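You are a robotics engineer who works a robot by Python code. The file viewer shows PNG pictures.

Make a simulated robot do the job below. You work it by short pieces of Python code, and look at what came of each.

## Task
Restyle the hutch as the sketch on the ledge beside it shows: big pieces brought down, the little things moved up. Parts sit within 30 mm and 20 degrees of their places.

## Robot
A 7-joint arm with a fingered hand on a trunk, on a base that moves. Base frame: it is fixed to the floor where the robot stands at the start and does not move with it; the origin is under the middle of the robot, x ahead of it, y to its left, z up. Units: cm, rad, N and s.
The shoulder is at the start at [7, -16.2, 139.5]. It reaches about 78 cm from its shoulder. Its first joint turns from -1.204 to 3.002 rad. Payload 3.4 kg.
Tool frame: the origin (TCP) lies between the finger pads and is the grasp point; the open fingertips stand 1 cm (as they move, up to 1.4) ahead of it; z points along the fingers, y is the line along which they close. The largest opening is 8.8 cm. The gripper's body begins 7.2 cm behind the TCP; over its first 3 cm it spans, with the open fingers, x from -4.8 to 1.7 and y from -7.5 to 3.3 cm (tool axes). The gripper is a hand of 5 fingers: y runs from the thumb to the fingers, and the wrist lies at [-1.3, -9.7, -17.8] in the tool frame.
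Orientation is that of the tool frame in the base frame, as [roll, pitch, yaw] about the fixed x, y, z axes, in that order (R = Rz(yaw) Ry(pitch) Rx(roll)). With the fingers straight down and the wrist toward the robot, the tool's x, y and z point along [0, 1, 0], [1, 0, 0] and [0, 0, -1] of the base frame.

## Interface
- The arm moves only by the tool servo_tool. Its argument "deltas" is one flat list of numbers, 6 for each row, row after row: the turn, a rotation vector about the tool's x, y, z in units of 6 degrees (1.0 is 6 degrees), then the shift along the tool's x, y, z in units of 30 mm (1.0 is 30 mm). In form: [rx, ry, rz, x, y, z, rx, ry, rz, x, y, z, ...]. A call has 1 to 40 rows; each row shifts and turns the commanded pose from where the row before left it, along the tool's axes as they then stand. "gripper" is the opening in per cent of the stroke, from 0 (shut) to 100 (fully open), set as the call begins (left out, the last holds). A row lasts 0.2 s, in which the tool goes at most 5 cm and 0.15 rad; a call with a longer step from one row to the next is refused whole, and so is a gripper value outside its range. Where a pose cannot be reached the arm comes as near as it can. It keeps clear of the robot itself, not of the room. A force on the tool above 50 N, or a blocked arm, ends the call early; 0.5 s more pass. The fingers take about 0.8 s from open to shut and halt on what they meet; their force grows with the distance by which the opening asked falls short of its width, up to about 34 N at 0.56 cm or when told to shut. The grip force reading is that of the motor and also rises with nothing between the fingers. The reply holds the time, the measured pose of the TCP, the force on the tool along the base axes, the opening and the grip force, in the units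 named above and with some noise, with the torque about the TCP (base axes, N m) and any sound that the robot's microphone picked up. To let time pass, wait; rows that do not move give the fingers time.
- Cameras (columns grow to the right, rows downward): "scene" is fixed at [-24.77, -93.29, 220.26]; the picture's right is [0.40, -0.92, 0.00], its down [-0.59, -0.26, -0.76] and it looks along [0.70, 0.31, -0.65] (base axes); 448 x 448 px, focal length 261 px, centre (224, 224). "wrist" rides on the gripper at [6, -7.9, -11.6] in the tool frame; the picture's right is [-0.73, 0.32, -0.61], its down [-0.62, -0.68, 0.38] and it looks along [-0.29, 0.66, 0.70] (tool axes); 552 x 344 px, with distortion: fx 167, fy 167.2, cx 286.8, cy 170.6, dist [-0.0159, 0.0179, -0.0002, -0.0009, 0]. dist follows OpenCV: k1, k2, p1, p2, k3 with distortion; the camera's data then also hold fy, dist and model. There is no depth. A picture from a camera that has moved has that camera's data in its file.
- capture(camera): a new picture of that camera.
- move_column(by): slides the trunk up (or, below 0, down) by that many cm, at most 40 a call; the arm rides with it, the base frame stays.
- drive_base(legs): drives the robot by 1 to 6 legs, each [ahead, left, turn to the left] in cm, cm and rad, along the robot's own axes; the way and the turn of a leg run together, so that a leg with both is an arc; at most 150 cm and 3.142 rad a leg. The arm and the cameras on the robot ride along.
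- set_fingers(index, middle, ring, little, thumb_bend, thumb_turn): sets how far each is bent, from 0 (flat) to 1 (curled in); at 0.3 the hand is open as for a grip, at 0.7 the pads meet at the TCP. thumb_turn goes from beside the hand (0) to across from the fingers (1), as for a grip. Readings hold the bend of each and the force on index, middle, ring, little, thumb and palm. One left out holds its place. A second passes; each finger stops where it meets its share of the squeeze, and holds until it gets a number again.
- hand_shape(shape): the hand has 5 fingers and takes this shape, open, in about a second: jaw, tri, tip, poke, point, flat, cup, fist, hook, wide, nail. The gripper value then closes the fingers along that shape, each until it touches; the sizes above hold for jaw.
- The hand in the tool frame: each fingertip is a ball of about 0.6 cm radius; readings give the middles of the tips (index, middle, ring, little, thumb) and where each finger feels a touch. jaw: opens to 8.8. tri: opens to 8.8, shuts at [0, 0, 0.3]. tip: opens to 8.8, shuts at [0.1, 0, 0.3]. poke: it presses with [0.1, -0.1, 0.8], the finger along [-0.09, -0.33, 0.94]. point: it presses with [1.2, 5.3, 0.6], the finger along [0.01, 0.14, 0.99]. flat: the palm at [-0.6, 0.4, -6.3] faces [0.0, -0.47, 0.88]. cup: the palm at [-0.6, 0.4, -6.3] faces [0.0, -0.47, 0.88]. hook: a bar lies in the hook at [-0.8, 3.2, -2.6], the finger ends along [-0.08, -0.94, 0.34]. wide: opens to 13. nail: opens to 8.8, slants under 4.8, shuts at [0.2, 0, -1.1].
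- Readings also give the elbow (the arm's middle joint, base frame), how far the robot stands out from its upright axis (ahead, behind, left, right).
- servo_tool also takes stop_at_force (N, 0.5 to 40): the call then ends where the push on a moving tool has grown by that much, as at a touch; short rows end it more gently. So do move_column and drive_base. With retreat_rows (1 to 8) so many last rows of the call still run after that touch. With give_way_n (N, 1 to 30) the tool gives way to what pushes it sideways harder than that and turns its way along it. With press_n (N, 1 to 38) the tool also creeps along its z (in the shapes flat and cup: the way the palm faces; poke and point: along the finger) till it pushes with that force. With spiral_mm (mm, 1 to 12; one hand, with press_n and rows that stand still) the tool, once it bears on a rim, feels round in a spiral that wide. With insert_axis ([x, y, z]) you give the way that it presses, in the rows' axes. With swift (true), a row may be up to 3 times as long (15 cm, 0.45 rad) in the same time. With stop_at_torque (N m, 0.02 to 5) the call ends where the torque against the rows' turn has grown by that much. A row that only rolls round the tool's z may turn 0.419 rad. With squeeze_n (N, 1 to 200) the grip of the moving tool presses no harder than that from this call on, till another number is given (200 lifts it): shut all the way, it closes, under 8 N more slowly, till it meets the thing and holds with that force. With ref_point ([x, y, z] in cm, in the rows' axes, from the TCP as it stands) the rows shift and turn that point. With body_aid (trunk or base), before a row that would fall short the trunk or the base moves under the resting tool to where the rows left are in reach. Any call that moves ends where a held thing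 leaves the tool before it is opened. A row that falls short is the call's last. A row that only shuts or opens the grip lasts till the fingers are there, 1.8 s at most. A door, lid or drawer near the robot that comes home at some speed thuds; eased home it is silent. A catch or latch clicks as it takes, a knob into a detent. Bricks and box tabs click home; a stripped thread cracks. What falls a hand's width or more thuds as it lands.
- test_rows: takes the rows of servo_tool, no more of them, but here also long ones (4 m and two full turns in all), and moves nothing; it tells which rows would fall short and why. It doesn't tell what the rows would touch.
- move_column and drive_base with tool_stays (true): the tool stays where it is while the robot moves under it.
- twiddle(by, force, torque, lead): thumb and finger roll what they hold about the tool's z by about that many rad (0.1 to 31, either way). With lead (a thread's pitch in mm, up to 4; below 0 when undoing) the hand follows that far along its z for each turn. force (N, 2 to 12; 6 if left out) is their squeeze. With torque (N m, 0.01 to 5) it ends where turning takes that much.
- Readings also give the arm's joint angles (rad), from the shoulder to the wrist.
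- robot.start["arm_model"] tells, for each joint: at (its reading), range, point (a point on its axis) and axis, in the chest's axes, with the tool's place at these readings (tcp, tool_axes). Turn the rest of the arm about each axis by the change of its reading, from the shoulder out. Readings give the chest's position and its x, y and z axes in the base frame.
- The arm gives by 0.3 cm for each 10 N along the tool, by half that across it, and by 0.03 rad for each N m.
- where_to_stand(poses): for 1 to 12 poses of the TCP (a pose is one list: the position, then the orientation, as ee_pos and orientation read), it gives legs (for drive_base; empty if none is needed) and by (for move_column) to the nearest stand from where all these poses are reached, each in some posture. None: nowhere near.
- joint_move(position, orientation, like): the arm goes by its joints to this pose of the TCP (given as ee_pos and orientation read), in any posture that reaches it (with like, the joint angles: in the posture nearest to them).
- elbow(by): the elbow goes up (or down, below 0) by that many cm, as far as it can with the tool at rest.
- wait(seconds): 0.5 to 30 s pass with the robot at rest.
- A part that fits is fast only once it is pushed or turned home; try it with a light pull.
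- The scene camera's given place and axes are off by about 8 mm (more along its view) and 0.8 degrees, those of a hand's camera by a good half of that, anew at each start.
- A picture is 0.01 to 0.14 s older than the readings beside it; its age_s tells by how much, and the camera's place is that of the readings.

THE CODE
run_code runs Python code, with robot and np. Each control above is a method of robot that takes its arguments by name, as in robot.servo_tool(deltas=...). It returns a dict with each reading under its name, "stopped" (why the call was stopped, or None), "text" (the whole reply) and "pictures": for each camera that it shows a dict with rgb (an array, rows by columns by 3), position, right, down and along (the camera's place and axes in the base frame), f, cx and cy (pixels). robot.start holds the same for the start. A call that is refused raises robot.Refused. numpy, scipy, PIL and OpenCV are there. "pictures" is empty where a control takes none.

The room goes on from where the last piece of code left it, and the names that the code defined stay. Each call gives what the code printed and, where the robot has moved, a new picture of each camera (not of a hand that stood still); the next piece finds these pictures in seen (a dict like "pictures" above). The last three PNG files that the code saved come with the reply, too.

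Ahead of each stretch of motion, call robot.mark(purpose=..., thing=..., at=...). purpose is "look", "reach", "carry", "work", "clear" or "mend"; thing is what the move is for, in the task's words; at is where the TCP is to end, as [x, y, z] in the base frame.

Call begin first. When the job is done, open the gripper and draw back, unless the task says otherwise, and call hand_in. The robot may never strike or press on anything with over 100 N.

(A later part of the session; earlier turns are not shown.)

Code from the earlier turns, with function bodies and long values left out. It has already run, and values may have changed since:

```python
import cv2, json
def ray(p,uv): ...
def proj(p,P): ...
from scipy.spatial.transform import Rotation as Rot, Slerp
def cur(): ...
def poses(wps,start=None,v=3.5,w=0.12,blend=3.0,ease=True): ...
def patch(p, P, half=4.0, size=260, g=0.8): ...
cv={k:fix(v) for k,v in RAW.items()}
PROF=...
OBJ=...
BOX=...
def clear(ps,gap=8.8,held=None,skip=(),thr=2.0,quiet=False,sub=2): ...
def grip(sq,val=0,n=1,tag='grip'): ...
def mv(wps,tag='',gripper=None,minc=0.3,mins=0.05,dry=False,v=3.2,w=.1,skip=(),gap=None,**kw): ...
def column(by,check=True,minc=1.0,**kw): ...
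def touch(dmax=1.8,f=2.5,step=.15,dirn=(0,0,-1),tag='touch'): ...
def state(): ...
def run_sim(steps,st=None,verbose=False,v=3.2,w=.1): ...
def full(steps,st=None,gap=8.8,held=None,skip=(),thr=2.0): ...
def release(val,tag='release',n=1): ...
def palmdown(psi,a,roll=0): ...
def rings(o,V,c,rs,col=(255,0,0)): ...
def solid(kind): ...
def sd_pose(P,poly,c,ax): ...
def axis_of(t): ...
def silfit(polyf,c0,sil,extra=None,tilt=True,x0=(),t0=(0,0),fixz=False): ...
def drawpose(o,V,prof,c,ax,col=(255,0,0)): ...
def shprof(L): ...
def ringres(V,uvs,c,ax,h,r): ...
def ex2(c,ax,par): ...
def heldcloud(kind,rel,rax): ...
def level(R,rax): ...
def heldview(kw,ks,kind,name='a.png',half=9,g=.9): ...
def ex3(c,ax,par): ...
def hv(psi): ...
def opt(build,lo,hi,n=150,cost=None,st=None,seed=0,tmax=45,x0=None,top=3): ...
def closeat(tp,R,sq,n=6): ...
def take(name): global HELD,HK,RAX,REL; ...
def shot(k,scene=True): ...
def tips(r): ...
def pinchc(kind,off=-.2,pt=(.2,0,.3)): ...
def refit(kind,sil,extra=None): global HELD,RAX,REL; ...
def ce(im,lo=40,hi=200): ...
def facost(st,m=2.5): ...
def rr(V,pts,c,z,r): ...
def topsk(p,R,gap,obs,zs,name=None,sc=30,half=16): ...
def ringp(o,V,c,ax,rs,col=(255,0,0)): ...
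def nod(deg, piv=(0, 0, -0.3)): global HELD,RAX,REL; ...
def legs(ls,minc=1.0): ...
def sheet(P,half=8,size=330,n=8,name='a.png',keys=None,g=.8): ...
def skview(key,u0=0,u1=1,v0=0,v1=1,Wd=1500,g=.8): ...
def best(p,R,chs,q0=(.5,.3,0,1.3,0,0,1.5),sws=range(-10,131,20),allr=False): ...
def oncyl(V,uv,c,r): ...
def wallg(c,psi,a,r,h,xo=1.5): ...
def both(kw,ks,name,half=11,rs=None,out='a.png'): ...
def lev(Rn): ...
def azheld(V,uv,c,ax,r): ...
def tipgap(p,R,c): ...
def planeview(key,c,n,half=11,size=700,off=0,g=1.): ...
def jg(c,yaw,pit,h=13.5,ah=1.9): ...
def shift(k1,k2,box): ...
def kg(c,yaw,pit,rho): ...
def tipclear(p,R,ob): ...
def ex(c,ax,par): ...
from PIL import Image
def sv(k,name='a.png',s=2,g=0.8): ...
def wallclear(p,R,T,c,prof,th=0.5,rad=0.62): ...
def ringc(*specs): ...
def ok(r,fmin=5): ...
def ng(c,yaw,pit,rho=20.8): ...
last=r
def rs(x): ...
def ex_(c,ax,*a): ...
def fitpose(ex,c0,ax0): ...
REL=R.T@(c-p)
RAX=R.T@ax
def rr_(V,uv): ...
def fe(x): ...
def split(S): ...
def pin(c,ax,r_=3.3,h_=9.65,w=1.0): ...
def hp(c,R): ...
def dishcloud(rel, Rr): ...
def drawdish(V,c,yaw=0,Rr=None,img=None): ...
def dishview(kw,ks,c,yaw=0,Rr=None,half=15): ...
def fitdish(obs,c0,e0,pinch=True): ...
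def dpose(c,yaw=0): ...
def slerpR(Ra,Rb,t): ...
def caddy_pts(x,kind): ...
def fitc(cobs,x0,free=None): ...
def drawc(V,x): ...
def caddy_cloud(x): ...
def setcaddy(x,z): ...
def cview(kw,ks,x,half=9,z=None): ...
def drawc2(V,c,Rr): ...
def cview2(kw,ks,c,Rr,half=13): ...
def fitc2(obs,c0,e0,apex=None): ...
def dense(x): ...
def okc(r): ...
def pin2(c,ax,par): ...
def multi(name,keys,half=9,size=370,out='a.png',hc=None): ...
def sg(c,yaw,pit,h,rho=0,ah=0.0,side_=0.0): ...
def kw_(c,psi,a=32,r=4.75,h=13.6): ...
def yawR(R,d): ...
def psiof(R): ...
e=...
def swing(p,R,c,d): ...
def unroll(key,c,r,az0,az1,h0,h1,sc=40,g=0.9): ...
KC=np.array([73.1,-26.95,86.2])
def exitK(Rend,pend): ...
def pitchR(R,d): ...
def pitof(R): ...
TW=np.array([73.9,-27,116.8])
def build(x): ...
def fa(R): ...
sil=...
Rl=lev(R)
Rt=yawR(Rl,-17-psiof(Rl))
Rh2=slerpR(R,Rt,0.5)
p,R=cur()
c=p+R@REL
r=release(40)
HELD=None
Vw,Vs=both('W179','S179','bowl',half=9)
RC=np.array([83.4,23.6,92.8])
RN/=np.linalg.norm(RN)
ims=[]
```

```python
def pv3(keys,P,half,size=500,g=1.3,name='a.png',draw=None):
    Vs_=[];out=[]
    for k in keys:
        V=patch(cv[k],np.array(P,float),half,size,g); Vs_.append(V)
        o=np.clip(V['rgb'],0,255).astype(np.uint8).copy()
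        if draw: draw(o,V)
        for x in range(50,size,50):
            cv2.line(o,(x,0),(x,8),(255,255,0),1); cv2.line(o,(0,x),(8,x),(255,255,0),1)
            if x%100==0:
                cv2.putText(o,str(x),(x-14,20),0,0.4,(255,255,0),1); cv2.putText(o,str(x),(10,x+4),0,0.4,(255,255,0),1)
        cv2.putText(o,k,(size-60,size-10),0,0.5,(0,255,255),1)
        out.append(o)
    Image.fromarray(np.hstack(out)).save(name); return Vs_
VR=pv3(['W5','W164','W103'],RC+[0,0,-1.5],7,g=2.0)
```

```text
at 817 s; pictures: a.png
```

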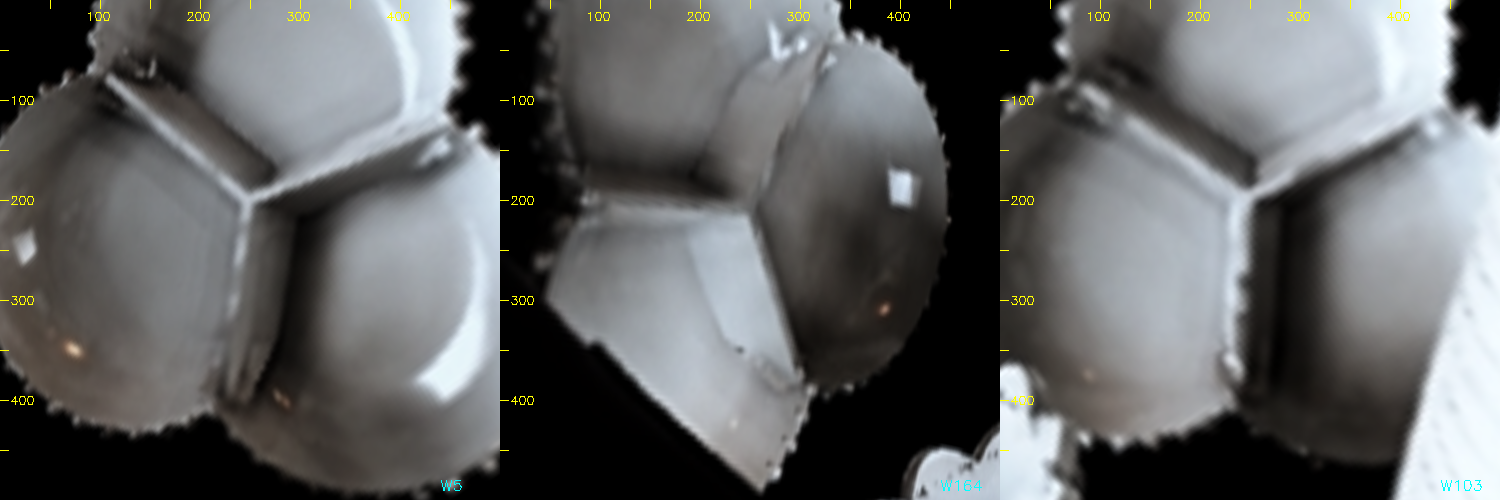

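```python
def triv(obs):
    A=np.zeros((3,3));b=np.zeros(3);rs=[]
    for V,uv in obs:
        o,d=rr_(V,uv); d=np.array(d)/np.linalg.norm(d); M=np.eye(3)-np.outer(d,d); A+=M;b+=M@np.array(o); rs.append((o,M))
    P=np.linalg.solve(A,b); return P,[round(float(np.linalg.norm(M@(P-o))),2) for o,M in rs]
J0,e=triv(zip(VR,[(248,200),(252,209),(243,197)]));print('junction',J0,e)
J1,e=triv(zip(VR,[(228,385),(298,375),(232,385)]));print('low end',J1,e)
J2,e=triv(zip(VR,[(445,122),(333,42),(440,98)]));print('up right',J2,e)
J3,e=triv(zip(VR,[(107,78),(85,205),(85,90)]));print('up left',J3,e)
n_=np.cross(J2-J1,J3-J1);n_/=np.linalg.norm(n_); n_*=-np.sign(n_[0]); print('normal',n_, 'junction off',(J0-J1)@n_)
def ony(V,uv,y):
    o,d=rr_(V,uv); o=np.array(o);d=np.array(d); return o+d*(y-o[1])/d[1]
for V,uvs,s_ in ((VR[1],[(186,228),(205,280),(232,335)],0.3),(VR[0],[(298,218),(288,290),(275,350)],-0.3)):
    for uv in uvs:
        P=ony(V,uv,J0[1]+s_); print(P,'depth',round(-(P-J0)@n_,2))
```

```text
Traceback (most recent call last):
  File "code324", line 6, in <module>
    J0,e=triv(zip(VR,[(248,200),(252,209),(243,197)]));print('junction',J0,e)
         ~~~~^^^^^^^^^^^^^^^^^^^^^^^^^^^^^^^^^^^^^^^^^
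  File "code324", line 4, in triv
    o,d=rr_(V,uv); d=np.array(d)/np.linalg.norm(d); M=np.eye(3)-np.outer(d,d); A+=M;b+=M@np.array(o); rs.append((o,M))
    ^^^
ValueError: too many values to unpack (expected 2)
at 817 s; pictures: none, as the robot has not moved
```

```python
print(rr_(VR[0],(248,200)), ray(VR[0],(248,200)))
def ry(V,uv):
    o=np.array(V['position'],float); d=np.array(V['along'])+np.array(V['right'])*(uv[0]-V['cx'])/V['f']+np.array(V['down'])*(uv[1]-V['cy'])/V['f']
    return o,d/np.linalg.norm(d)
def triv(obs):
    A=np.zeros((3,3));b=np.zeros(3);rs=[]
    for V,uv in obs:
        o,d=ry(V,uv); M=np.eye(3)-np.outer(d,d); A+=M;b+=M@o; rs.append((o,M))
    P=np.linalg.solve(A,b); return P,[round(float(np.linalg.norm(M@(P-o))),2) for o,M in rs]
J0,e=triv(zip(VR,[(248,200),(252,209),(243,197)]));print('junction',J0,e)
J1,e=triv(zip(VR,[(228,385),(298,375),(232,385)]));print('low end',J1,e)
J2,e=triv(zip(VR,[(445,122),(333,42),(440,98)]));print('up right',J2,e)
J3,e=triv(zip(VR,[(107,78),(85,205),(85,90)]));print('up left',J3,e)
n_=np.cross(J2-J1,J3-J1);n_/=np.linalg.norm(n_); n_*=-np.sign(n_[0]); print('normal',n_, 'junction off',(J0-J1)@n_)
def ony(V,uv,y):
    o,d=ry(V,uv); return o+d*(y-o[1])/d[1]
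for V,uvs,s_ in ((VR[1],[(186,228),(205,280),(232,335)],0.3),(VR[0],[(298,218),(288,290),(275,350)],-0.3)):
    for uv in uvs:
        P=ony(V,uv,J0[1]+s_); print(P,'depth',round(-(P-J0)@n_,2))
```

```text
[ 0.83  0.39 -0.4 ] (array([ 59.67,  12.64, 104.07]), array([ 0.83,  0.39, -0.4 ]))
junction [83.29 23.7  92.89] [0.09, 0.07, 0.12]
low end [81.64 23.68 87.79] [0.2, 0.18, 0.16]
up right [84.35 18.69 95.58] [0.11, 0.1, 0.2]
up left [84.36 28.52 95.31] [0.09, 0.14, 0.15]
normal [-0.94  0.01  0.33] junction off 0.14621175249171323
[85.44 24.   91.34] depth 2.54
[84.77 24.   89.75] depth 2.44
[83.76 24.   88.16] depth 2.02
[86.45 23.4  91.07] depth 3.59
[85.76 23.4  88.92] depth 3.66
[84.8 23.4 87.3] depth 3.3
at 817 s; pictures: none, as the robot has not moved
```

```python
RN=np.array([-0.945,0,0.327]);RN/=np.linalg.norm(RN); RU=np.array([RN[2],0,-RN[0]]); RL_=np.cross(RN,RU)
DF=np.stack([RU,RL_,RN],1); print(DF, np.linalg.det(DF)); J0=np.array([83.29,23.69,92.89])
def relpts(step=18):
    P=[]
    for k in range(3):
        a=np.radians(120*k); c=4.3*np.array([np.cos(a),np.sin(a)])
        for r_,d in ((5.25,0),(4.5,1.3),(3.4,2.4),(2.2,3.0)):
            for t in np.radians(np.arange(-108,109,step)):
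                P.append([c[0]+r_*np.cos(a+t),c[1]+r_*np.sin(a+t),-d])
    return np.array(P)
RPTS=relpts()
def drawrel(J,F,col=(255,0,0)):
    def f(o,V):
        for k in range(3):
            a=np.radians(120*k); c=4.3*np.array([np.cos(a),np.sin(a)])
            t=np.radians(np.linspace(-105,105,40)); P=np.c_[c[0]+5.15*np.cos(a+t),c[1]+5.15*np.sin(a+t),0*t]
            uv=np.array(proj(V,J+P@F.T)); cv2.polylines(o,[np.round(uv[:,:2]).astype(np.int32)],False,col,1)
            P=np.array([[0,0,0],[5.5*np.cos(a+np.pi),5.5*np.sin(a+np.pi),0]]); uv=np.array(proj(V,J+P@F.T)); cv2.polylines(o,[np.round(uv[:,:2]).astype(np.int32)],False,(0,160,255),1)
    return f
VR=pv3(['W5','W164','W103'],J0,11,g=1.3,draw=drawrel(J0,DF))
def relgrasp(gam,u=-1.6,dep=1.2):
    R=np.stack([RU,np.cross(-RN,RU),-RN],1)
    R=Rot.from_rotvec(RU*np.radians(gam)).as_matrix()@R
    return J0+u*RU-dep*RN,R
print(relgrasp(5), psiof(relgrasp(5)[1]))
rb=BOX.pop('relish',None)
for gam in (-10,-5,0,5,10):
    g,Rg=relgrasp(gam); print(gam,end=' '); clear([(g,Rg),(g-4*Rg[:,2],Rg)],gap=2.6,thr=3)
print(type(HELD), heldcloud('bowl',REL,RAX).shape if hasattr(heldcloud('bowl',REL,RAX),'shape') else type(heldcloud('bowl',REL,RAX)))
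SC=np.array([72.7,-7.4,97.35])
for a in (5,10,15,20,25,30):
  for psi in (30,20):
    R_=palmdown(psi,a); tp=SC+[0,0,1.8]+1.6*hv(psi-90); print(a,psi,end=' '); clear([(tp,R_),(tp+[0,0,0.5],R_)],gap=0.6,thr=2.5,skip=('o:stand',))
```

```text
[[ 0.33  0.   -0.95]
 [ 0.    1.    0.  ]
 [ 0.95 -0.    0.33]] 1.0
(array([83.9 , 23.69, 90.99]), array([[ 0.33,  0.08,  0.94],
       [ 0.  , -1.  ,  0.09],
       [ 0.95, -0.03, -0.33]])) 5.289278744173293
-10 clear(2 rows): [(1.1, 'floor', 'fing', 0), (2.1, 'o:jar', 'fing', 1), (2.5, 'back', 'thumb', 0)]
-5 clear(2 rows): [(1.0, 'floor', 'fing', 0), (1.5, 'o:jar', 'fing', 1), (2.6, 'back', 'thumb', 0)]
0 clear(2 rows): [(0.8, 'o:jar', 'fing', 1), (1.0, 'floor', 'fing', 0), (2.6, 'back', 'fing', 0)]
5 clear(2 rows): [(0.1, 'o:jar', 'fing', 1), (0.9, 'floor', 'fing', 0), (2.4, 'back', 'fing', 0), (2.5, 'postL', 'wrist', 1)]
10 clear(2 rows): [(-0.8, 'o:jar', 'fing', 1), (0.7, 'postL', 'wrist', 1), (0.9, 'floor', 'fing', 0), (2.3, 'back', 'fing', 0)]
<class 'NoneType'> (260, 3)
5 30 clear(2 rows): [(-4.1, 'mid', 'wrist', 1), (1.2, 'o:bowls', 'wrist', 1)]
5 20 clear(2 rows): [(-3.4, 'mid', 'wrist', 1), (1.2, 'o:bowls', 'wrist', 1)]
10 30 clear(2 rows): [(-3.0, 'mid', 'wrist', 1)]
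10 20 clear(2 rows): [(-2.0, 'mid', 'wrist', 1)]
15 30 clear(2 rows): [(-1.5, 'mid', 'wrist', 1)]
15 20 clear(2 rows): [(-0.5, 'mid', 'wrist', 1)]
20 30 clear(2 rows): [(0.0, 'mid', 'wrist', 1)]
20 20 clear(2 rows): [(1.0, 'mid', 'wrist', 1)]
25 30 clear(2 rows): [(1.5, 'mid', 'wrist', 1)]
25 20 clear(2 rows): [(2.4, 'mid', 'wrist', 1)]
30 30 clear(2 rows): []
30 20 clear(2 rows): []
at 817 s; pictures: a.png
```

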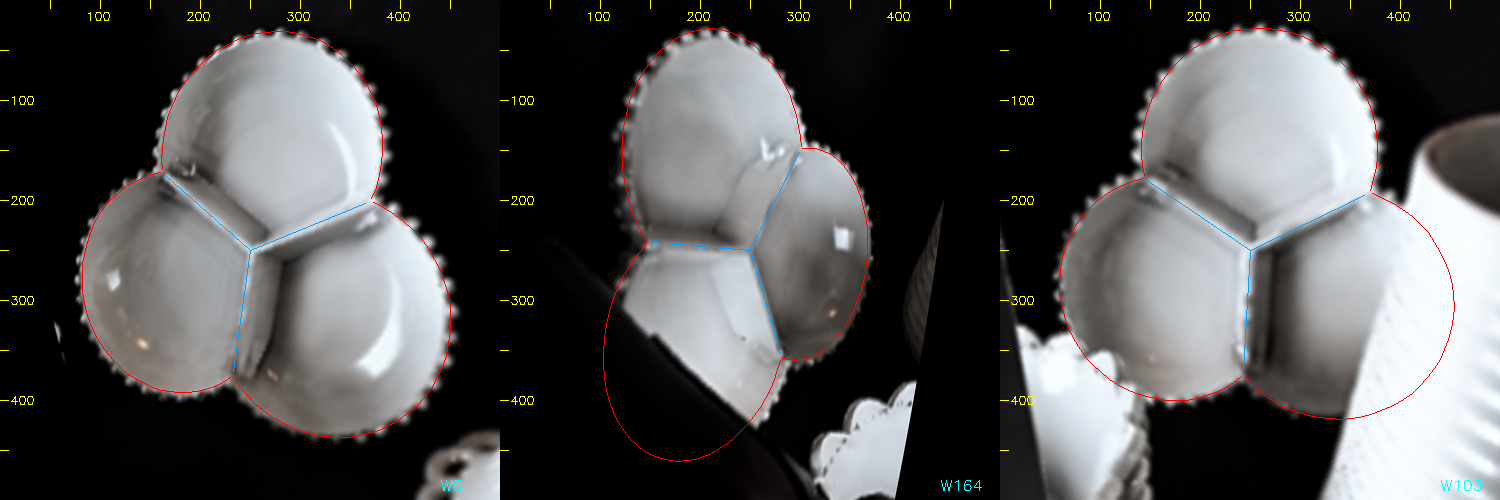

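```python
p,R=cur()
g,Rg=relgrasp(0)
Rp=palmdown(27,27); tp=SC+[0,0,1.8]+1.6*hv(27-90)
def build(x):
    fr,ez,dx,dy,dz,ey,ez2,dz2,dx2,dy2,fr2=x
    Re_=slerpR(R,Rg,fr); Rq=slerpR(Rg,Rp,fr2)
    S=[('arm',[(p+[-0.6,0.2,3.6],R,1.5),(p+[-7,2,4.5],R),(np.array([52,-20,ez]),Re_)]),('base',(dx,dy,0)),('base',(0,0,dz)),
       ('arm',[(np.array([66,32,97.]),Rg),(g+[-7,2,2.4],Rg),(g-2.5*Rg[:,2],Rg),(g,Rg),(g+[-1,0,1.5],Rg),(g+[-1.5,7,2],Rg),(g+[-7,11.5,4],Rg),(np.array([58,36,102.]),Rg),(np.array([50,ey,ez2]),Rq)]),
       ('base',(0,0,dz2)),('base',(dx2,dy2,0)),('arm',[(np.array([55,-12,106.]),Rp),(tp+[-2,-1,3.5],Rp),(tp,Rp)])]
    return S
res=opt(build,[0.2,120,0,48,-36,28,104,0,-4,-58,0.0],[1,132,6,66,-22,40,118,16,3,-38,1],n=500,tmax=70,cost=lambda x,s:0.003*abs(x[8]))
```

```text
-0.544 [  0.9 125.2   6.   55.3 -29.1  30.3 110.4   0.    2.1 -52.4   0.9] -0.54 {'lim': -0.54, 'j': 6.0, 'sig': 0.48, 'j2': 1.57, 'j6': -0.67, 'j4': 0.25, 'step': 0.39} [ 1.11  0.63 -0.87  1.47  0.94 -0.81  0.21]
-0.545 [  0.9 125.9   5.9  57.5 -30.9  30.8 109.7   0.2   2.6 -50.9   0.8] -0.54 {'lim': -0.54, 'j': 6.0, 'sig': 1.53, 'j2': 1.72, 'j6': -0.53, 'j4': 0.35, 'step': 0.36} [ 1.05  0.65 -0.69  1.47  1.   -0.91  0.06]
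-0.549 [  0.7 123.5   6.   57.  -30.3  28.  108.4   2.8  -1.9 -54.    1. ] -0.54 {'lim': -0.54, 'j': 6.0, 'sig': 1.55, 'j2': 1.76, 'j6': -0.41, 'j4': 0.35, 'step': 0.39} [ 1.13  0.5  -0.83  1.2   1.01 -0.76 -0.01]
355 tries
at 817 s; pictures: none, as the robot has not moved
```

```python
def build(x,full_=True):
    fr,ez,dx,dy,dz,ey,ez2,dz2,dx2,dy2,fr2,y0,y1,y2=x
    Re_=slerpR(R,yawR(Rg,y0),fr); Rq=slerpR(yawR(Rg,y2+10),Rp,fr2)
    S=[('arm',[(p+[-0.6,0.2,3.6],R,1.5),(p+[-7,2,4.5],R),(np.array([52,-20,ez]),Re_)]),('base',(0,dy,0)),('base',(dx,0,dz)),
       ('arm',[(np.array([67,33,97.]),yawR(Rg,y1)),(g+[-7,2.5,2.4],Rg),(g-2.5*Rg[:,2],Rg),(g,Rg),(g+[-1,0,1.5],Rg),(g+[-1.5,7,2],Rg),(g+[-7,11.5,4],yawR(Rg,y1*0.5)),(np.array([62,36,102.]),yawR(Rg,y2)),(np.array([53,ey,ez2]),Rq)]),
       ('base',(dx2-dx,dy2,dz2)),('arm',[(np.array([57,-12,106.]),Rp),(tp+[-2,-1,3.5],Rp),(tp,Rp)])]
    return S
res=opt(build,[0.2,120,0,48,-40,28,104,0,-5,-62,0.0,20,0,10],[1,132,9,72,-22,40,118,16,0,-38,1,50,30,45],n=900,tmax=100,cost=lambda x,s:0.003*abs(x[8]))
```

```text
0.126 [  0.8 129.1   9.   60.9 -38.3  39.  105.9  12.3   0.  -58.3   1.   48.4  25.5  36.3] 0.13 {'lim': 0.13, 'j': 6.0, 'sig': 4.1, 'j2': 1.43, 'j6': -0.56, 'j4': 0.83, 'step': 0.2} [ 1.3   0.4  -1.08  0.83  1.34 -0.56 -0.24]
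0.126 [  0.9 128.3   9.   62.6 -40.   37.6 107.9  12.3   0.  -58.6   0.9  50.   30.   35.8] 0.13 {'lim': 0.16, 'j': 6.0, 'sig': 4.4, 'j2': 1.46, 'j6': -0.62, 'j4': 0.84, 'step': 0.2} [ 1.31  0.42 -1.03  0.84  1.34 -0.62 -0.27]
0.126 [  0.8 131.4   9.   60.7 -38.4  38.8 108.4   6.7  -0.  -58.8   0.9  50.   30.   34.8] 0.13 {'lim': 0.13, 'j': 6.0, 'sig': 4.78, 'j2': 1.41, 'j6': -0.67, 'j4': 0.86, 'step': 0.2} [ 1.39  0.4  -1.06  0.86  1.29 -0.67 -0.15]
455 tries
at 817 s; pictures: none, as the robot has not moved
```

```python
x=[0.8,128,8.5,61,-38,38,107,9,-1,-57,0.9,48,26,35]
S=build(x)
RH=(J0+RPTS@DF.T-g)@Rg
S1=S[:3]+[('arm',S[3][1][:4])]
BOX['relish']=rb
full(S1[:3]+[('arm',S[3][1][:2])],gap=3.5)
BOX.pop('relish')
full(S1,gap=2.6)
sc,st2=run_sim(S1,state())
full([('arm',S[3][1][4:]),('base',(0,0,9)),('base',(-9.5,-57,0)),S[5]],st=st2,gap=0.6,held=RH)
```

```text
arm {'lim': 0.28, 'j': 4.0, 'sig': 8.51, 'j2': 1.2, 'j6': -0.67, 'j4': 1.3, 'step': 0.15} err 0 step 0.15 end [ 0.81  1.2  -1.01  2.23  0.06 -0.9   2.35] sw 83
 arm {'lim': 0.15, 'j': 6.0, 'sig': 9.47, 'j2': 1.2, 'j6': -0.9, 'j4': 1.4, 'step': 0.14} err 0 step 0.14 end [ 1.07  0.72 -0.92  1.4  -0.07 -1.27  2.61] sw 64
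score 0.15 {'lim': 0.15, 'j': 6.0, 'sig': 8.51, 'j2': 1.2, 'j6': -0.67, 'j4': 1.3, 'step': 0.15}
clear(20 rows): [(-1.4, 'o:bowl', 'fing', 0)]
clear(22 rows): []
clear(14 rows): [(1.2, 'floor', 'fing', 13)]
clear(12 rows): [(1.5, 'floor', 'fing', 0), (1.6, 'postL', 'palm', 6.5)]
forearm: []
 arm {'lim': 0.28, 'j': 4.0, 'sig': 8.51, 'j2': 1.2, 'j6': -0.67, 'j4': 1.3, 'step': 0.15} err 0 step 0.15 end [ 0.81  1.2  -1.01  2.23  0.06 -0.9   2.35] sw 83
 arm {'lim': 0.15, 'j': 6.0, 'sig': 6.45, 'j2': 1.2, 'j6': -0.89, 'j4': 0.78, 'step': 0.22} err 0 step 0.22 end [ 1.21  0.5  -0.95  0.78 -0.14 -0.89  2.63] sw 61
score 0.11 {'lim': 0.15, 'j': 6.0, 'sig': 6.45, 'j2': 1.2, 'j6': -0.67, 'j4': 0.78, 'step': 0.22}
clear(20 rows): [(-1.7, 'o:bowl', 'fing', 0)]
clear(22 rows): []
clear(14 rows): [(1.1, 'floor', 'fing', 13)]
clear(14 rows): [(1.0, 'floor', 'fing', 13), (1.3, 'o:jar', 'fing', 12), (1.6, 'postL', 'palm', 6)]
forearm: []
 arm {'lim': 0.15, 'j': 6.0, 'sig': 6.45, 'j2': 1.44, 'j6': -0.79, 'j4': 0.78, 'step': 0.2} err 0 step 0.2 end [ 1.37  1.4  -0.8   2.16  1.47 -0.98  0.54] sw 68
 arm {'lim': 0.35, 'j': 4.0, 'sig': 3.9, 'j2': 1.4, 'j6': -0.64, 'j4': 0.72, 'step': 0.2} err 0 step 0.2 end [ 1.35  0.37 -1.01  0.72  1.4  -0.64 -0.36] sw 61
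score 0.13 {'lim': 0.15, 'j': 6.0, 'sig': 3.9, 'j2': 1.44, 'j6': -0.64, 'j4': 0.72, 'step': 0.2}
clear(27 rows): [(-0.3, 'back', 'HELD', 0), (0.2, 'floor', 'HELD', 0), (1.6, 'floor', 'fing', 0), (1.7, 'o:jar', 'fing', 0), (1.9, 'mid', 'HELD', 12), (1.9, 'o:jar', 'HELD', 0)]
clear(5 rows): []
clear(21 rows): [(1.4, 'postL', 'HELD', 4.5)]
clear(14 rows): [(-0.5, 'o:stand', 'HELD', 11.5), (0.5, 'o:stand', 'thumb', 13), (1.8, 'mid', 'wrist', 11)]
forearm: []
at 817 s; pictures: none, as the robot has not moved
```

```python
x=[0.8,133,8.5,61,-38,38,107,9,-1,-57,0.9,48,26,35]
S=build(x)
W_=S[0][1]
clear(poses(W_[1:],start=(W_[0][0],W_[0][1]),v=3.2,w=0.1),gap=3.5)
full(S[:3]+[('arm',S[3][1][:2])],gap=3.5,skip=('o:bowl',))
r=mv(W_,'exit bowl',gap=3.5,skip=('o:bowl',),mins=0.0)
shot(180)
robot.mark(purpose='reach',thing='relish dish',at=[float(v) for v in g])
r=legs([(1.5,52),(7,9)])
r=column(-38)
shot(181)
multi('bowl',['W180','S181'],half=9,size=400)
Image.open('a.png').save('b.png')
VR=pv3(['W181','S181'],J0,11,g=1.0,draw=drawrel(J0,DF))
```

```text
clear(17 rows): [(1.5, 'o:bowl', 'thumb', 0)]
 arm {'lim': 0.24, 'j': 4.0, 'sig': 8.51, 'j2': 1.22, 'j6': -0.67, 'j4': 1.3, 'step': 0.15} err 0 step 0.15 end [ 0.95  1.22 -0.98  2.27  0.26 -0.97  2.25] sw 80
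 arm {'lim': 0.15, 'j': 6.0, 'sig': 9.74, 'j2': 1.22, 'j6': -0.97, 'j4': 1.4, 'step': 0.14} err 0 step 0.14 end [ 1.07  0.73 -0.93  1.4  -0.06 -1.27  2.62] sw 64
score 0.15 {'lim': 0.15, 'j': 6.0, 'sig': 8.51, 'j2': 1.22, 'j6': -0.67, 'j4': 1.3, 'step': 0.15}
clear(20 rows): []
clear(22 rows): []
clear(14 rows): []
clear(12 rows): [(1.6, 'postL', 'palm', 6.5)]
forearm: []
clear(20 rows): []
  joints 0.18 {'lim': 0.24, 'j': 4.0, 'sig': 8.51, 'j2': 1.22, 'j6': -0.67, 'j4': 1.3, 'step': 0.15} step 0.15
exit bowl t 822.3 pos [51.85, -19.87, 132.88] F [0.3, -0.5, -0.3] M [0.0, -0.01, 0.0] gap 3.56 ff [0.0, 0.0, 0.0, 0.1, 0.1, 0.0] q [0.965, 1.166, -0.986, 2.258, 0.271, -0.979, 2.213] elb [16.35, -44.42, 134.89] base [-2.53, -0.17, -0.032] chz 141.73  
clear(34 rows): []
drive t 826.8 pos [59.72, 40.52, 132.9] F [0.5, -0.1, -0.5] M [0.04, -0.03, -0.03] gap 3.56 ff [0.0, 0.0, 0.0, 0.0, 0.0, 0.0] q [0.965, 1.166, -0.986, 2.257, 0.271, -0.979, 2.213] elb [24.11, 16.1, 134.83] base [5.7, 59.98, -0.026] chz 141.85  
clear(21 rows): [(1.8, 'mid', 'fing', 9)]
column t 832.0 pos [59.6, 40.56, 94.85] F [0.8, -0.4, -0.1] M [0.0, 0.01, 0.02] gap 3.56 ff [0.0, 0.0, 0.0, 0.0, 0.0, 0.1] q [0.965, 1.168, -0.983, 2.258, 0.274, -0.979, 2.211] elb [24.12, 16.04, 97.08] base [5.69, 59.98, -0.026] chz 103.87  
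Traceback (most recent call last):
  File "code330", line 12, in <module>
    multi('bowl',['W180','S181'],half=9,size=400)
    ~~~~~^^^^^^^^^^^^^^^^^^^^^^^^^^^^^^^^^^^^^^^^
  File "code255", line 7, in multi
    V=patch(cv[k],P,half=half,size=size);D[k]=V
  File "code15", line 6, in patch
    return virt(p,yaw,pit,size/2*D/half,(size,size),g)
  File "code8", line 9, in virt
    o=cv2.remap(gam(p['rgb'],g),uv[...,0],uv[...,1],cv2.INTER_CUBIC)
                ~~~^^^^^^^^^^^^
TypeError: 'int' object is not callable
at 832 s; pictures: scene, wrist
```

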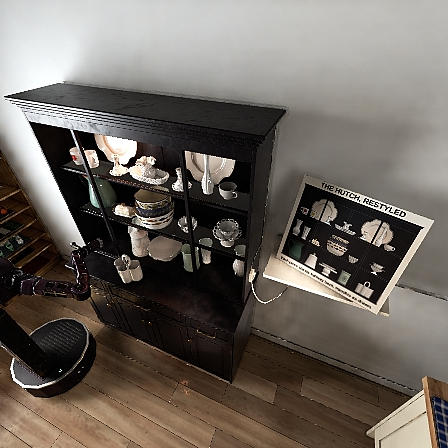

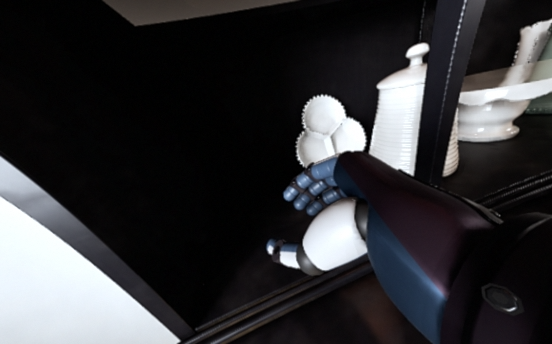

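```python
def gam(im,g=0.8): return (255*(np.clip(np.asarray(im,float),0,255)/255)**g).astype(np.uint8)
multi('bowl',['W180','S181'],half=9,size=400)
Image.open('a.png').save('b.png')
VR=pv3(['W181','S181'],J0,11,g=1.0,draw=drawrel(J0,DF))
```

```text
at 832 s; pictures: b.png, a.png
```

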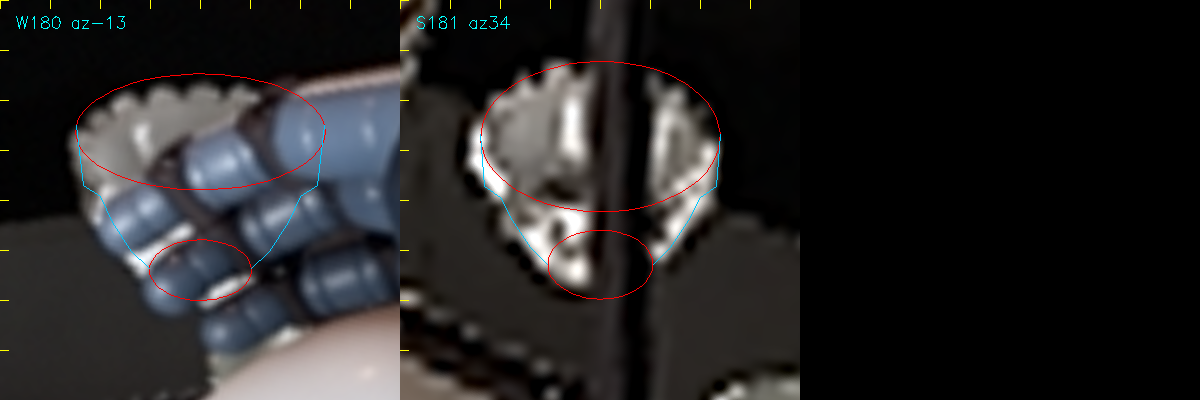

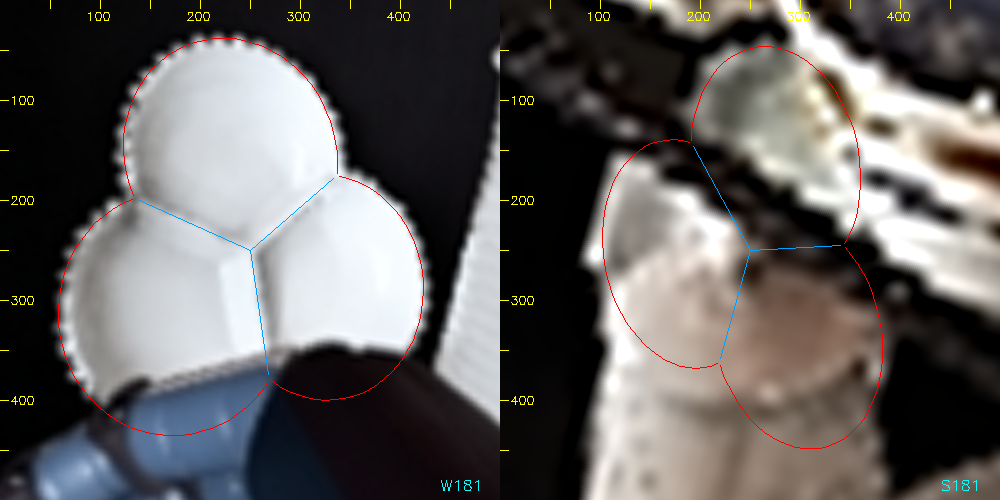

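```python
g,Rg=relgrasp(0)
r=mv([(np.array([67,35,96.5]),yawR(Rg,26)),(g+[-7,3.0,2.4],Rg),(g-3.0*Rg[:,2],Rg,2.0)],'pre relish',gripper=28,gap=3.0,mins=0.0)
shot(182)
def dr2(o,V):
    drawrel(J0,DF)(o,V)
    p_,R_=cur()
    for t in last['tips'] if 'tips' in last else []:
        uv=np.array(proj(V,(p_+R_@np.array(t))[None]))[0]; cv2.circle(o,(int(uv[0]),int(uv[1])),3,(0,255,0),1)
print([k for k in last.keys()])
VR=pv3(['W182','S182'],J0,9,size=700,g=1.2,draw=dr2)
tips(last)
```

```text
clear(15 rows): [(0.9, 'o:jar', 'fing', 14)]
  joints 0.14 {'lim': 0.14, 'j': 6.0, 'sig': 8.92, 'j2': 1.21, 'j6': -0.98, 'j4': 1.01, 'step': 0.16} step 0.16
pre relish t 835.4 pos [81.25, 23.87, 91.88] F [0.6, 0.0, 0.3] M [-0.03, 0.03, -0.04] gap 2.67 ff [0.0, 0.1, 0.0, 0.0, 0.0, 0.1] q [1.175, 0.534, -0.934, 0.967, -0.115, -1.011, 2.597] elb [38.28, 29.39, 94.68] base [5.69, 59.98, -0.026] chz 103.84  
['stopped', 'text', 'clock', 'ee_pos', 'orientation', 'force', 'moment', 'finger_gap', 'gripper_force', 'shape', 'bend', 'finger forces', 'fingertips', 'joint angles', 'elbow', "joints allow a turn about the tool's z of", 'trunk travel left (down, up)', 'robot x, y, heading', 'stands out', 'chest position', 'chest axes', 'pictures']
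   [[0.54, 1.85, 0.23], [-0.98, 1.8, 0.32], [-2.4, 1.92, 0.02], [-3.66, 2.07, -1.05], [0.02, -1.81, 0.23]] None mean None gf 0.1
at 835 s; pictures: scene, wrist, a.png
```

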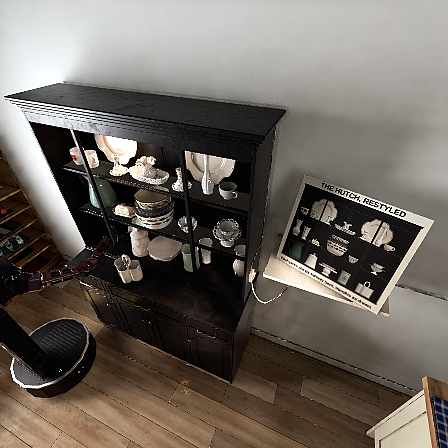

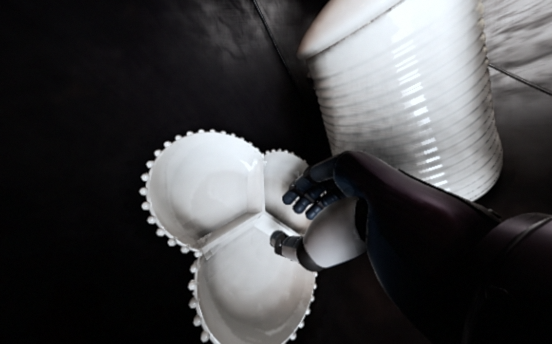

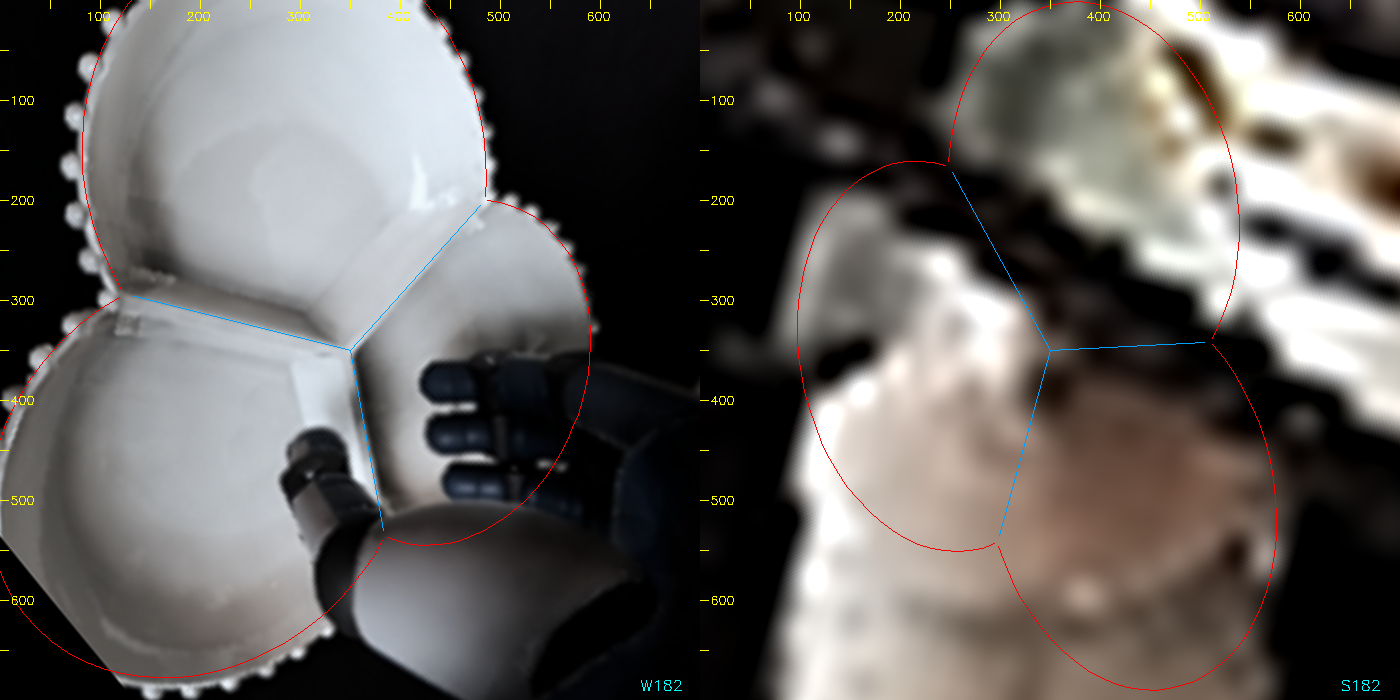

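```python
g,Rg=relgrasp(0,u=-1.6,dep=1.3)
r=mv([(g,Rg,0.6)],'in',gap=2.7,mins=0.0,stop_at_force=3.0)
p,R=cur(); print('depth',-(p-J0)@RN,'u',(p-J0)@RU,'l',(p-J0)@RL_)
if not r['stopped']:
    r=closeat(g,Rg,28,n=7); r=grip(28,n=2)
shot(183)
VR=pv3(['W183','S183'],J0,9,size=700,g=1.2,draw=drawrel(J0,DF))
```

```text
clear(7 rows): [(0.9, 'floor', 'fing', 6), (1.2, 'o:jar', 'fing', 1)]
  joints 0.26 {'lim': 0.37, 'j': 7.0, 'sig': 5.33, 'j2': 0.57, 'j6': -0.85, 'j4': 0.68, 'step': 0.07} step 0.07
in t 837.5 pos [83.7, 23.65, 91.02] F [0.1, 1.4, -0.8] M [-0.02, -0.02, 0.0] gap 1.92 ff [0.0, 1.0, 0.1, 0.1, 2.1, 0.0] q [1.243, 0.41, -0.942, 0.661, -0.173, -0.84, 2.625] elb [39.94, 32.55, 96.01] base [5.69, 59.98, -0.026] chz 103.73 STOP stopped in row 7: the force on the tool changed by as much as was asked; the commanded pose now lies on the row's line, as far along as the tool got
depth 0.9989629764126875 u -1.633117562135904 l -0.0400000000000027
at 837 s; pictures: scene, wrist, a.png
```

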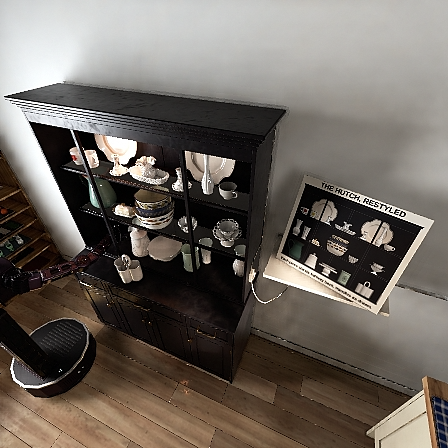

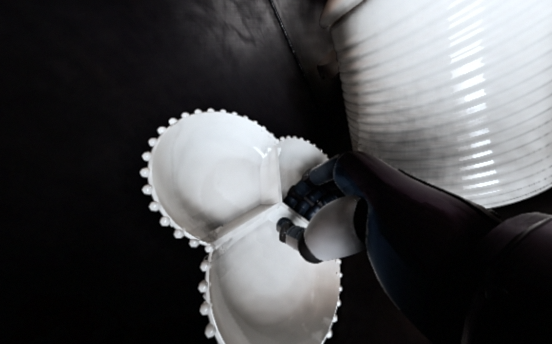

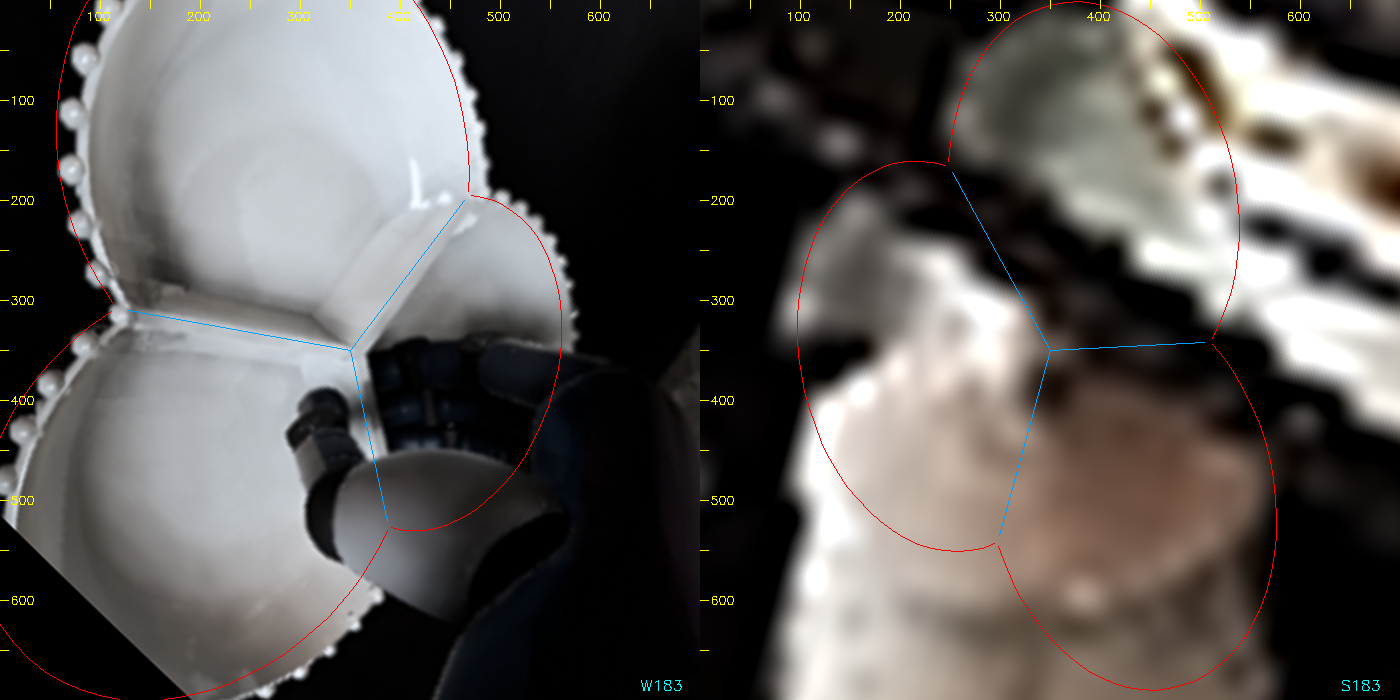

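```python
print(last['text'])
tips(last)
p,R=cur()
for t in last['fingertips']:
    P=p+R@np.array(t); print('dep %.2f u %.2f l %.2f'%(-(P-J0)@RN,(P-J0)@RU,(P-J0)@RL_))
```

```text
clock: 837.5
ee_pos: [83.7, 23.65, 91.02]
orientation: [3.133, -1.236, 0.01]
force: [0.1, 1.4, -0.8]
moment: [-0.02, -0.02, 0.0]
finger_gap: 1.92
gripper_force: 13.7
shape: jaw
bend: [0.69, 0.65, 0.59, 0.59, 0.64, 1.0]
finger forces: [0.0, 1.0, 0.1, 0.1, 2.1, 0.0]
fingertips: [[0.4, 1.02, 0.22], [-1.0, 1.29, 0.17], [-2.4, 1.92, 0.02], [-3.66, 2.07, -1.05], [0.08, -0.6, -0.1]]
touch: [-, [-1.02, 1.15, 0.79], -, -, [0.12, -0.09, -0.01]]
joint angles: [1.243, 0.41, -0.942, 0.661, -0.173, -0.84, 2.625]
elbow: [39.94, 32.55, 96.01]
joints allow a turn about the tool's z of: [0.524, -1.047]
trunk travel left (down, up): [-52.5, 41.5]
robot x, y, heading: [5.69, 59.98, -0.026]
stands out: [80.4, 26.1, 26.1, 39.2]
chest position: [5.69, 59.95, 103.73]
chest axes: [[0.9997, -0.0255, -0.0014], [0.0256, 0.9997, 0.0011], [0.0013, -0.0012, 1.0]]
stopped in row 7: the force on the tool changed by as much as was asked; the commanded pose now lies on the row's line, as far along as the tool got
   [[0.4, 1.02, 0.22], [-1.0, 1.29, 0.17], [-2.4, 1.92, 0.02], [-3.66, 2.07, -1.05], [0.08, -0.6, -0.1]] [None, [-1.02, 1.15, 0.79], None, None, [0.12, -0.09, -0.01]] mean None gf 13.7
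dep 1.22 u -1.23 l -1.06
dep 1.17 u -2.63 l -1.33
dep 1.02 u -4.03 l -1.97
dep -0.06 u -5.28 l -2.12
dep 0.90 u -1.55 l 0.56
at 837 s; pictures: none, as the robot has not moved
```

```python
p,R=cur()
r=closeat(p,R,28,n=7); r=grip(28,n=2)
shot(184)
VR=pv3(['W184','S184'],J0,9,size=700,g=1.2,draw=drawrel(J0,DF))
```

```text
close t 839.1 pos [83.7, 23.59, 90.95] F [-2.2, -0.8, -1.2] M [-0.09, -0.04, 0.03] gap 0.74 ff [12.4, 5.9, 2.7, 2.3, 22.4, 0.0] q [1.241, 0.412, -0.942, 0.665, -0.178, -0.84, 2.628] elb [40.31, 32.52, 95.9] base [5.69, 59.98, -0.026] chz 103.74  
   [[0.68, 0.77, 0.21], [-0.9, 0.9, 0.34], [-2.29, 0.87, -0.04], [-3.56, 0.88, -1.03], [0.13, -0.37, -0.08]] [[0.71, 0.5, 0.23], [-0.91, 0.53, 0.13], [-2.33, 0.49, 0.04], [-3.26, 0.61, -1.01], [0.02, 0.02, 0.03]] [-0.72, 0.09, 0.03] 28.0
grip t 839.6 pos [83.72, 23.65, 90.98] F [-2.4, 0.0, 0.2] M [-0.12, -0.05, 0.04] gap 0.75 ff [12.1, 6.4, 2.7, 1.6, 22.3, 0.1] q [1.241, 0.412, -0.942, 0.667, -0.178, -0.841, 2.628] elb [40.31, 32.52, 95.9] base [5.69, 59.98, -0.026] chz 103.74  
  gf 28.4 tips [[0.52, 0.79, 0.18], [-0.9, 0.9, 0.34], [-2.41, 0.97, -0.06], [-3.47, 1.02, -1.0], [0.03, -0.34, -0.08]] [('touch', [[0.57, 0.45, 0.21], [-0.93, 0.55, 0.33], [-2.39, 0.49, 0.01], [-3.43, 0.6, -1.03], [0.02, 0.02, -0.07]])]
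at 840 s; pictures: scene, wrist, a.png
```

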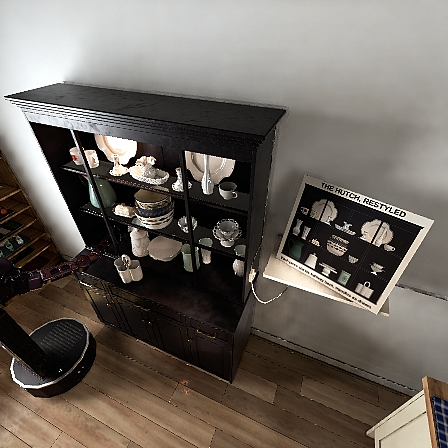

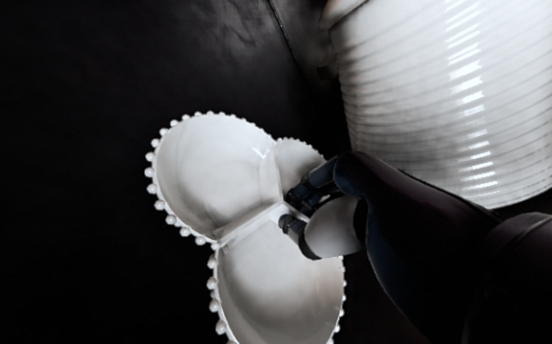

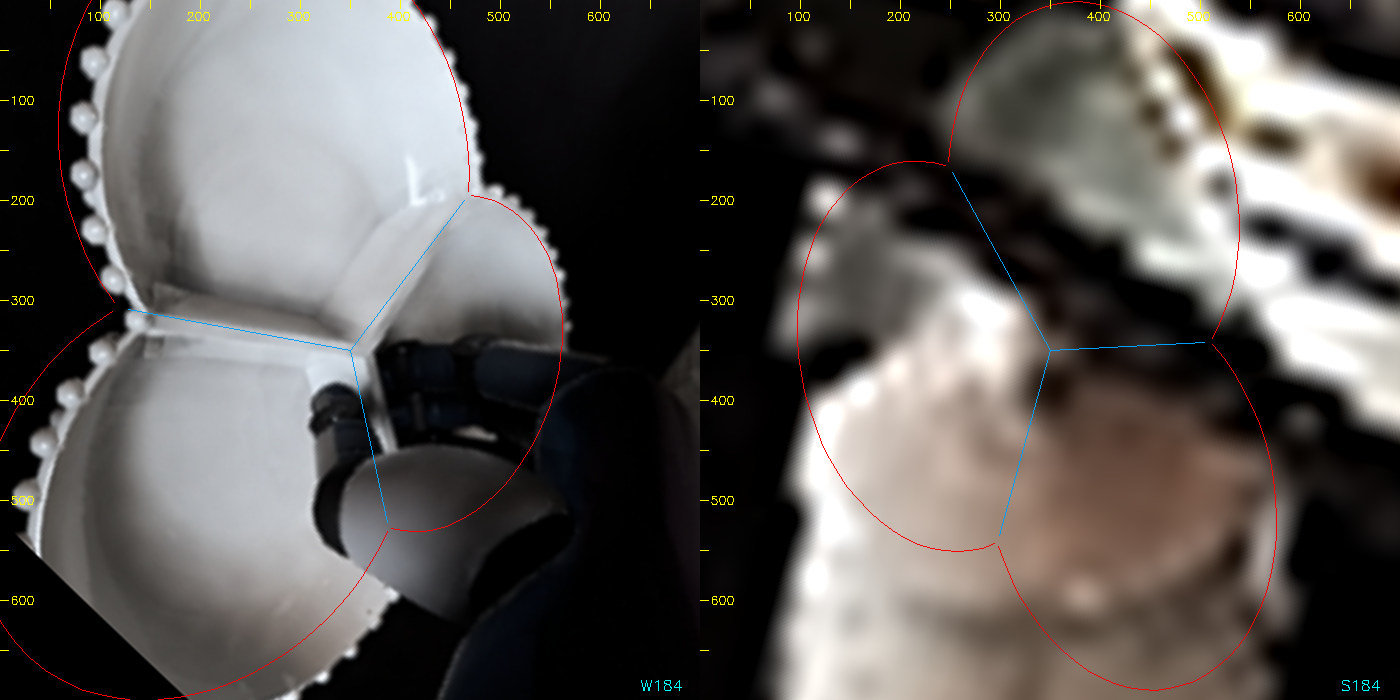

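```python
p,R=cur()
robot.mark(purpose='carry',thing='relish dish',at=[float(v) for v in tp])
DJ=R.T@(J0+[0.1,-0.3,0]-p); DRm=R.T@Rot.from_rotvec(RU*np.radians(-5)).as_matrix()@DF
def setrel():
    global HELD
    HELD=DJ+RPTS@DRm.T
def relpose():
    p_,R_=cur(); return p_+R_@DJ,R_@DRm
setrel()
r=mv([(p+[-0.5,0.2,0.9],R,0.5),(p+[-1.2,2.0,2.0],R,1.0)],'lift',gap=0.7,minc=-1.5,mins=0.0); print(r['stopped']); tips(r)
shot(185)
J,F=relpose()
VR=pv3(['W185','S185'],J,11,size=700,g=1.2,draw=drawrel(J,F))
```

```text
clear(7 rows): [(-0.8, 'back', 'HELD', 0), (-0.5, 'floor', 'HELD', 0), (1.1, 'floor', 'fing', 0), (1.4, 'o:jar', 'HELD', 2), (1.4, 'o:jar', 'fing', 0)]
  joints 0.27 {'lim': 0.37, 'j': 7.0, 'sig': 5.22, 'j2': 0.51, 'j6': -0.84, 'j4': 0.67, 'step': 0.06} step 0.06
lift t 842.0 pos [82.43, 25.66, 93.05] F [-0.5, -0.7, -3.1] M [0.04, 0.05, -0.03] gap 0.65 ff [16.2, 5.2, 0.4, 0.0, 20.4, 0.1] q [1.211, 0.464, -0.916, 0.899, -0.141, -1.012, 2.573] elb [39.58, 31.15, 95.6] base [5.69, 59.98, -0.026] chz 103.82  
None
   [[0.37, 1.06, 0.28], [-0.96, 0.77, 0.26], [-2.34, 0.37, -0.16], [-3.66, 0.63, -1.04], [0.29, -0.09, -0.14]] [[0.39, 0.89, 0.12], [-0.81, 0.46, 0.1], [-2.08, -0.11, -0.15], None, [0.15, 0.27, 0.04]] mean None gf 28.2
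at 842 s; pictures: scene, wrist, a.png
```

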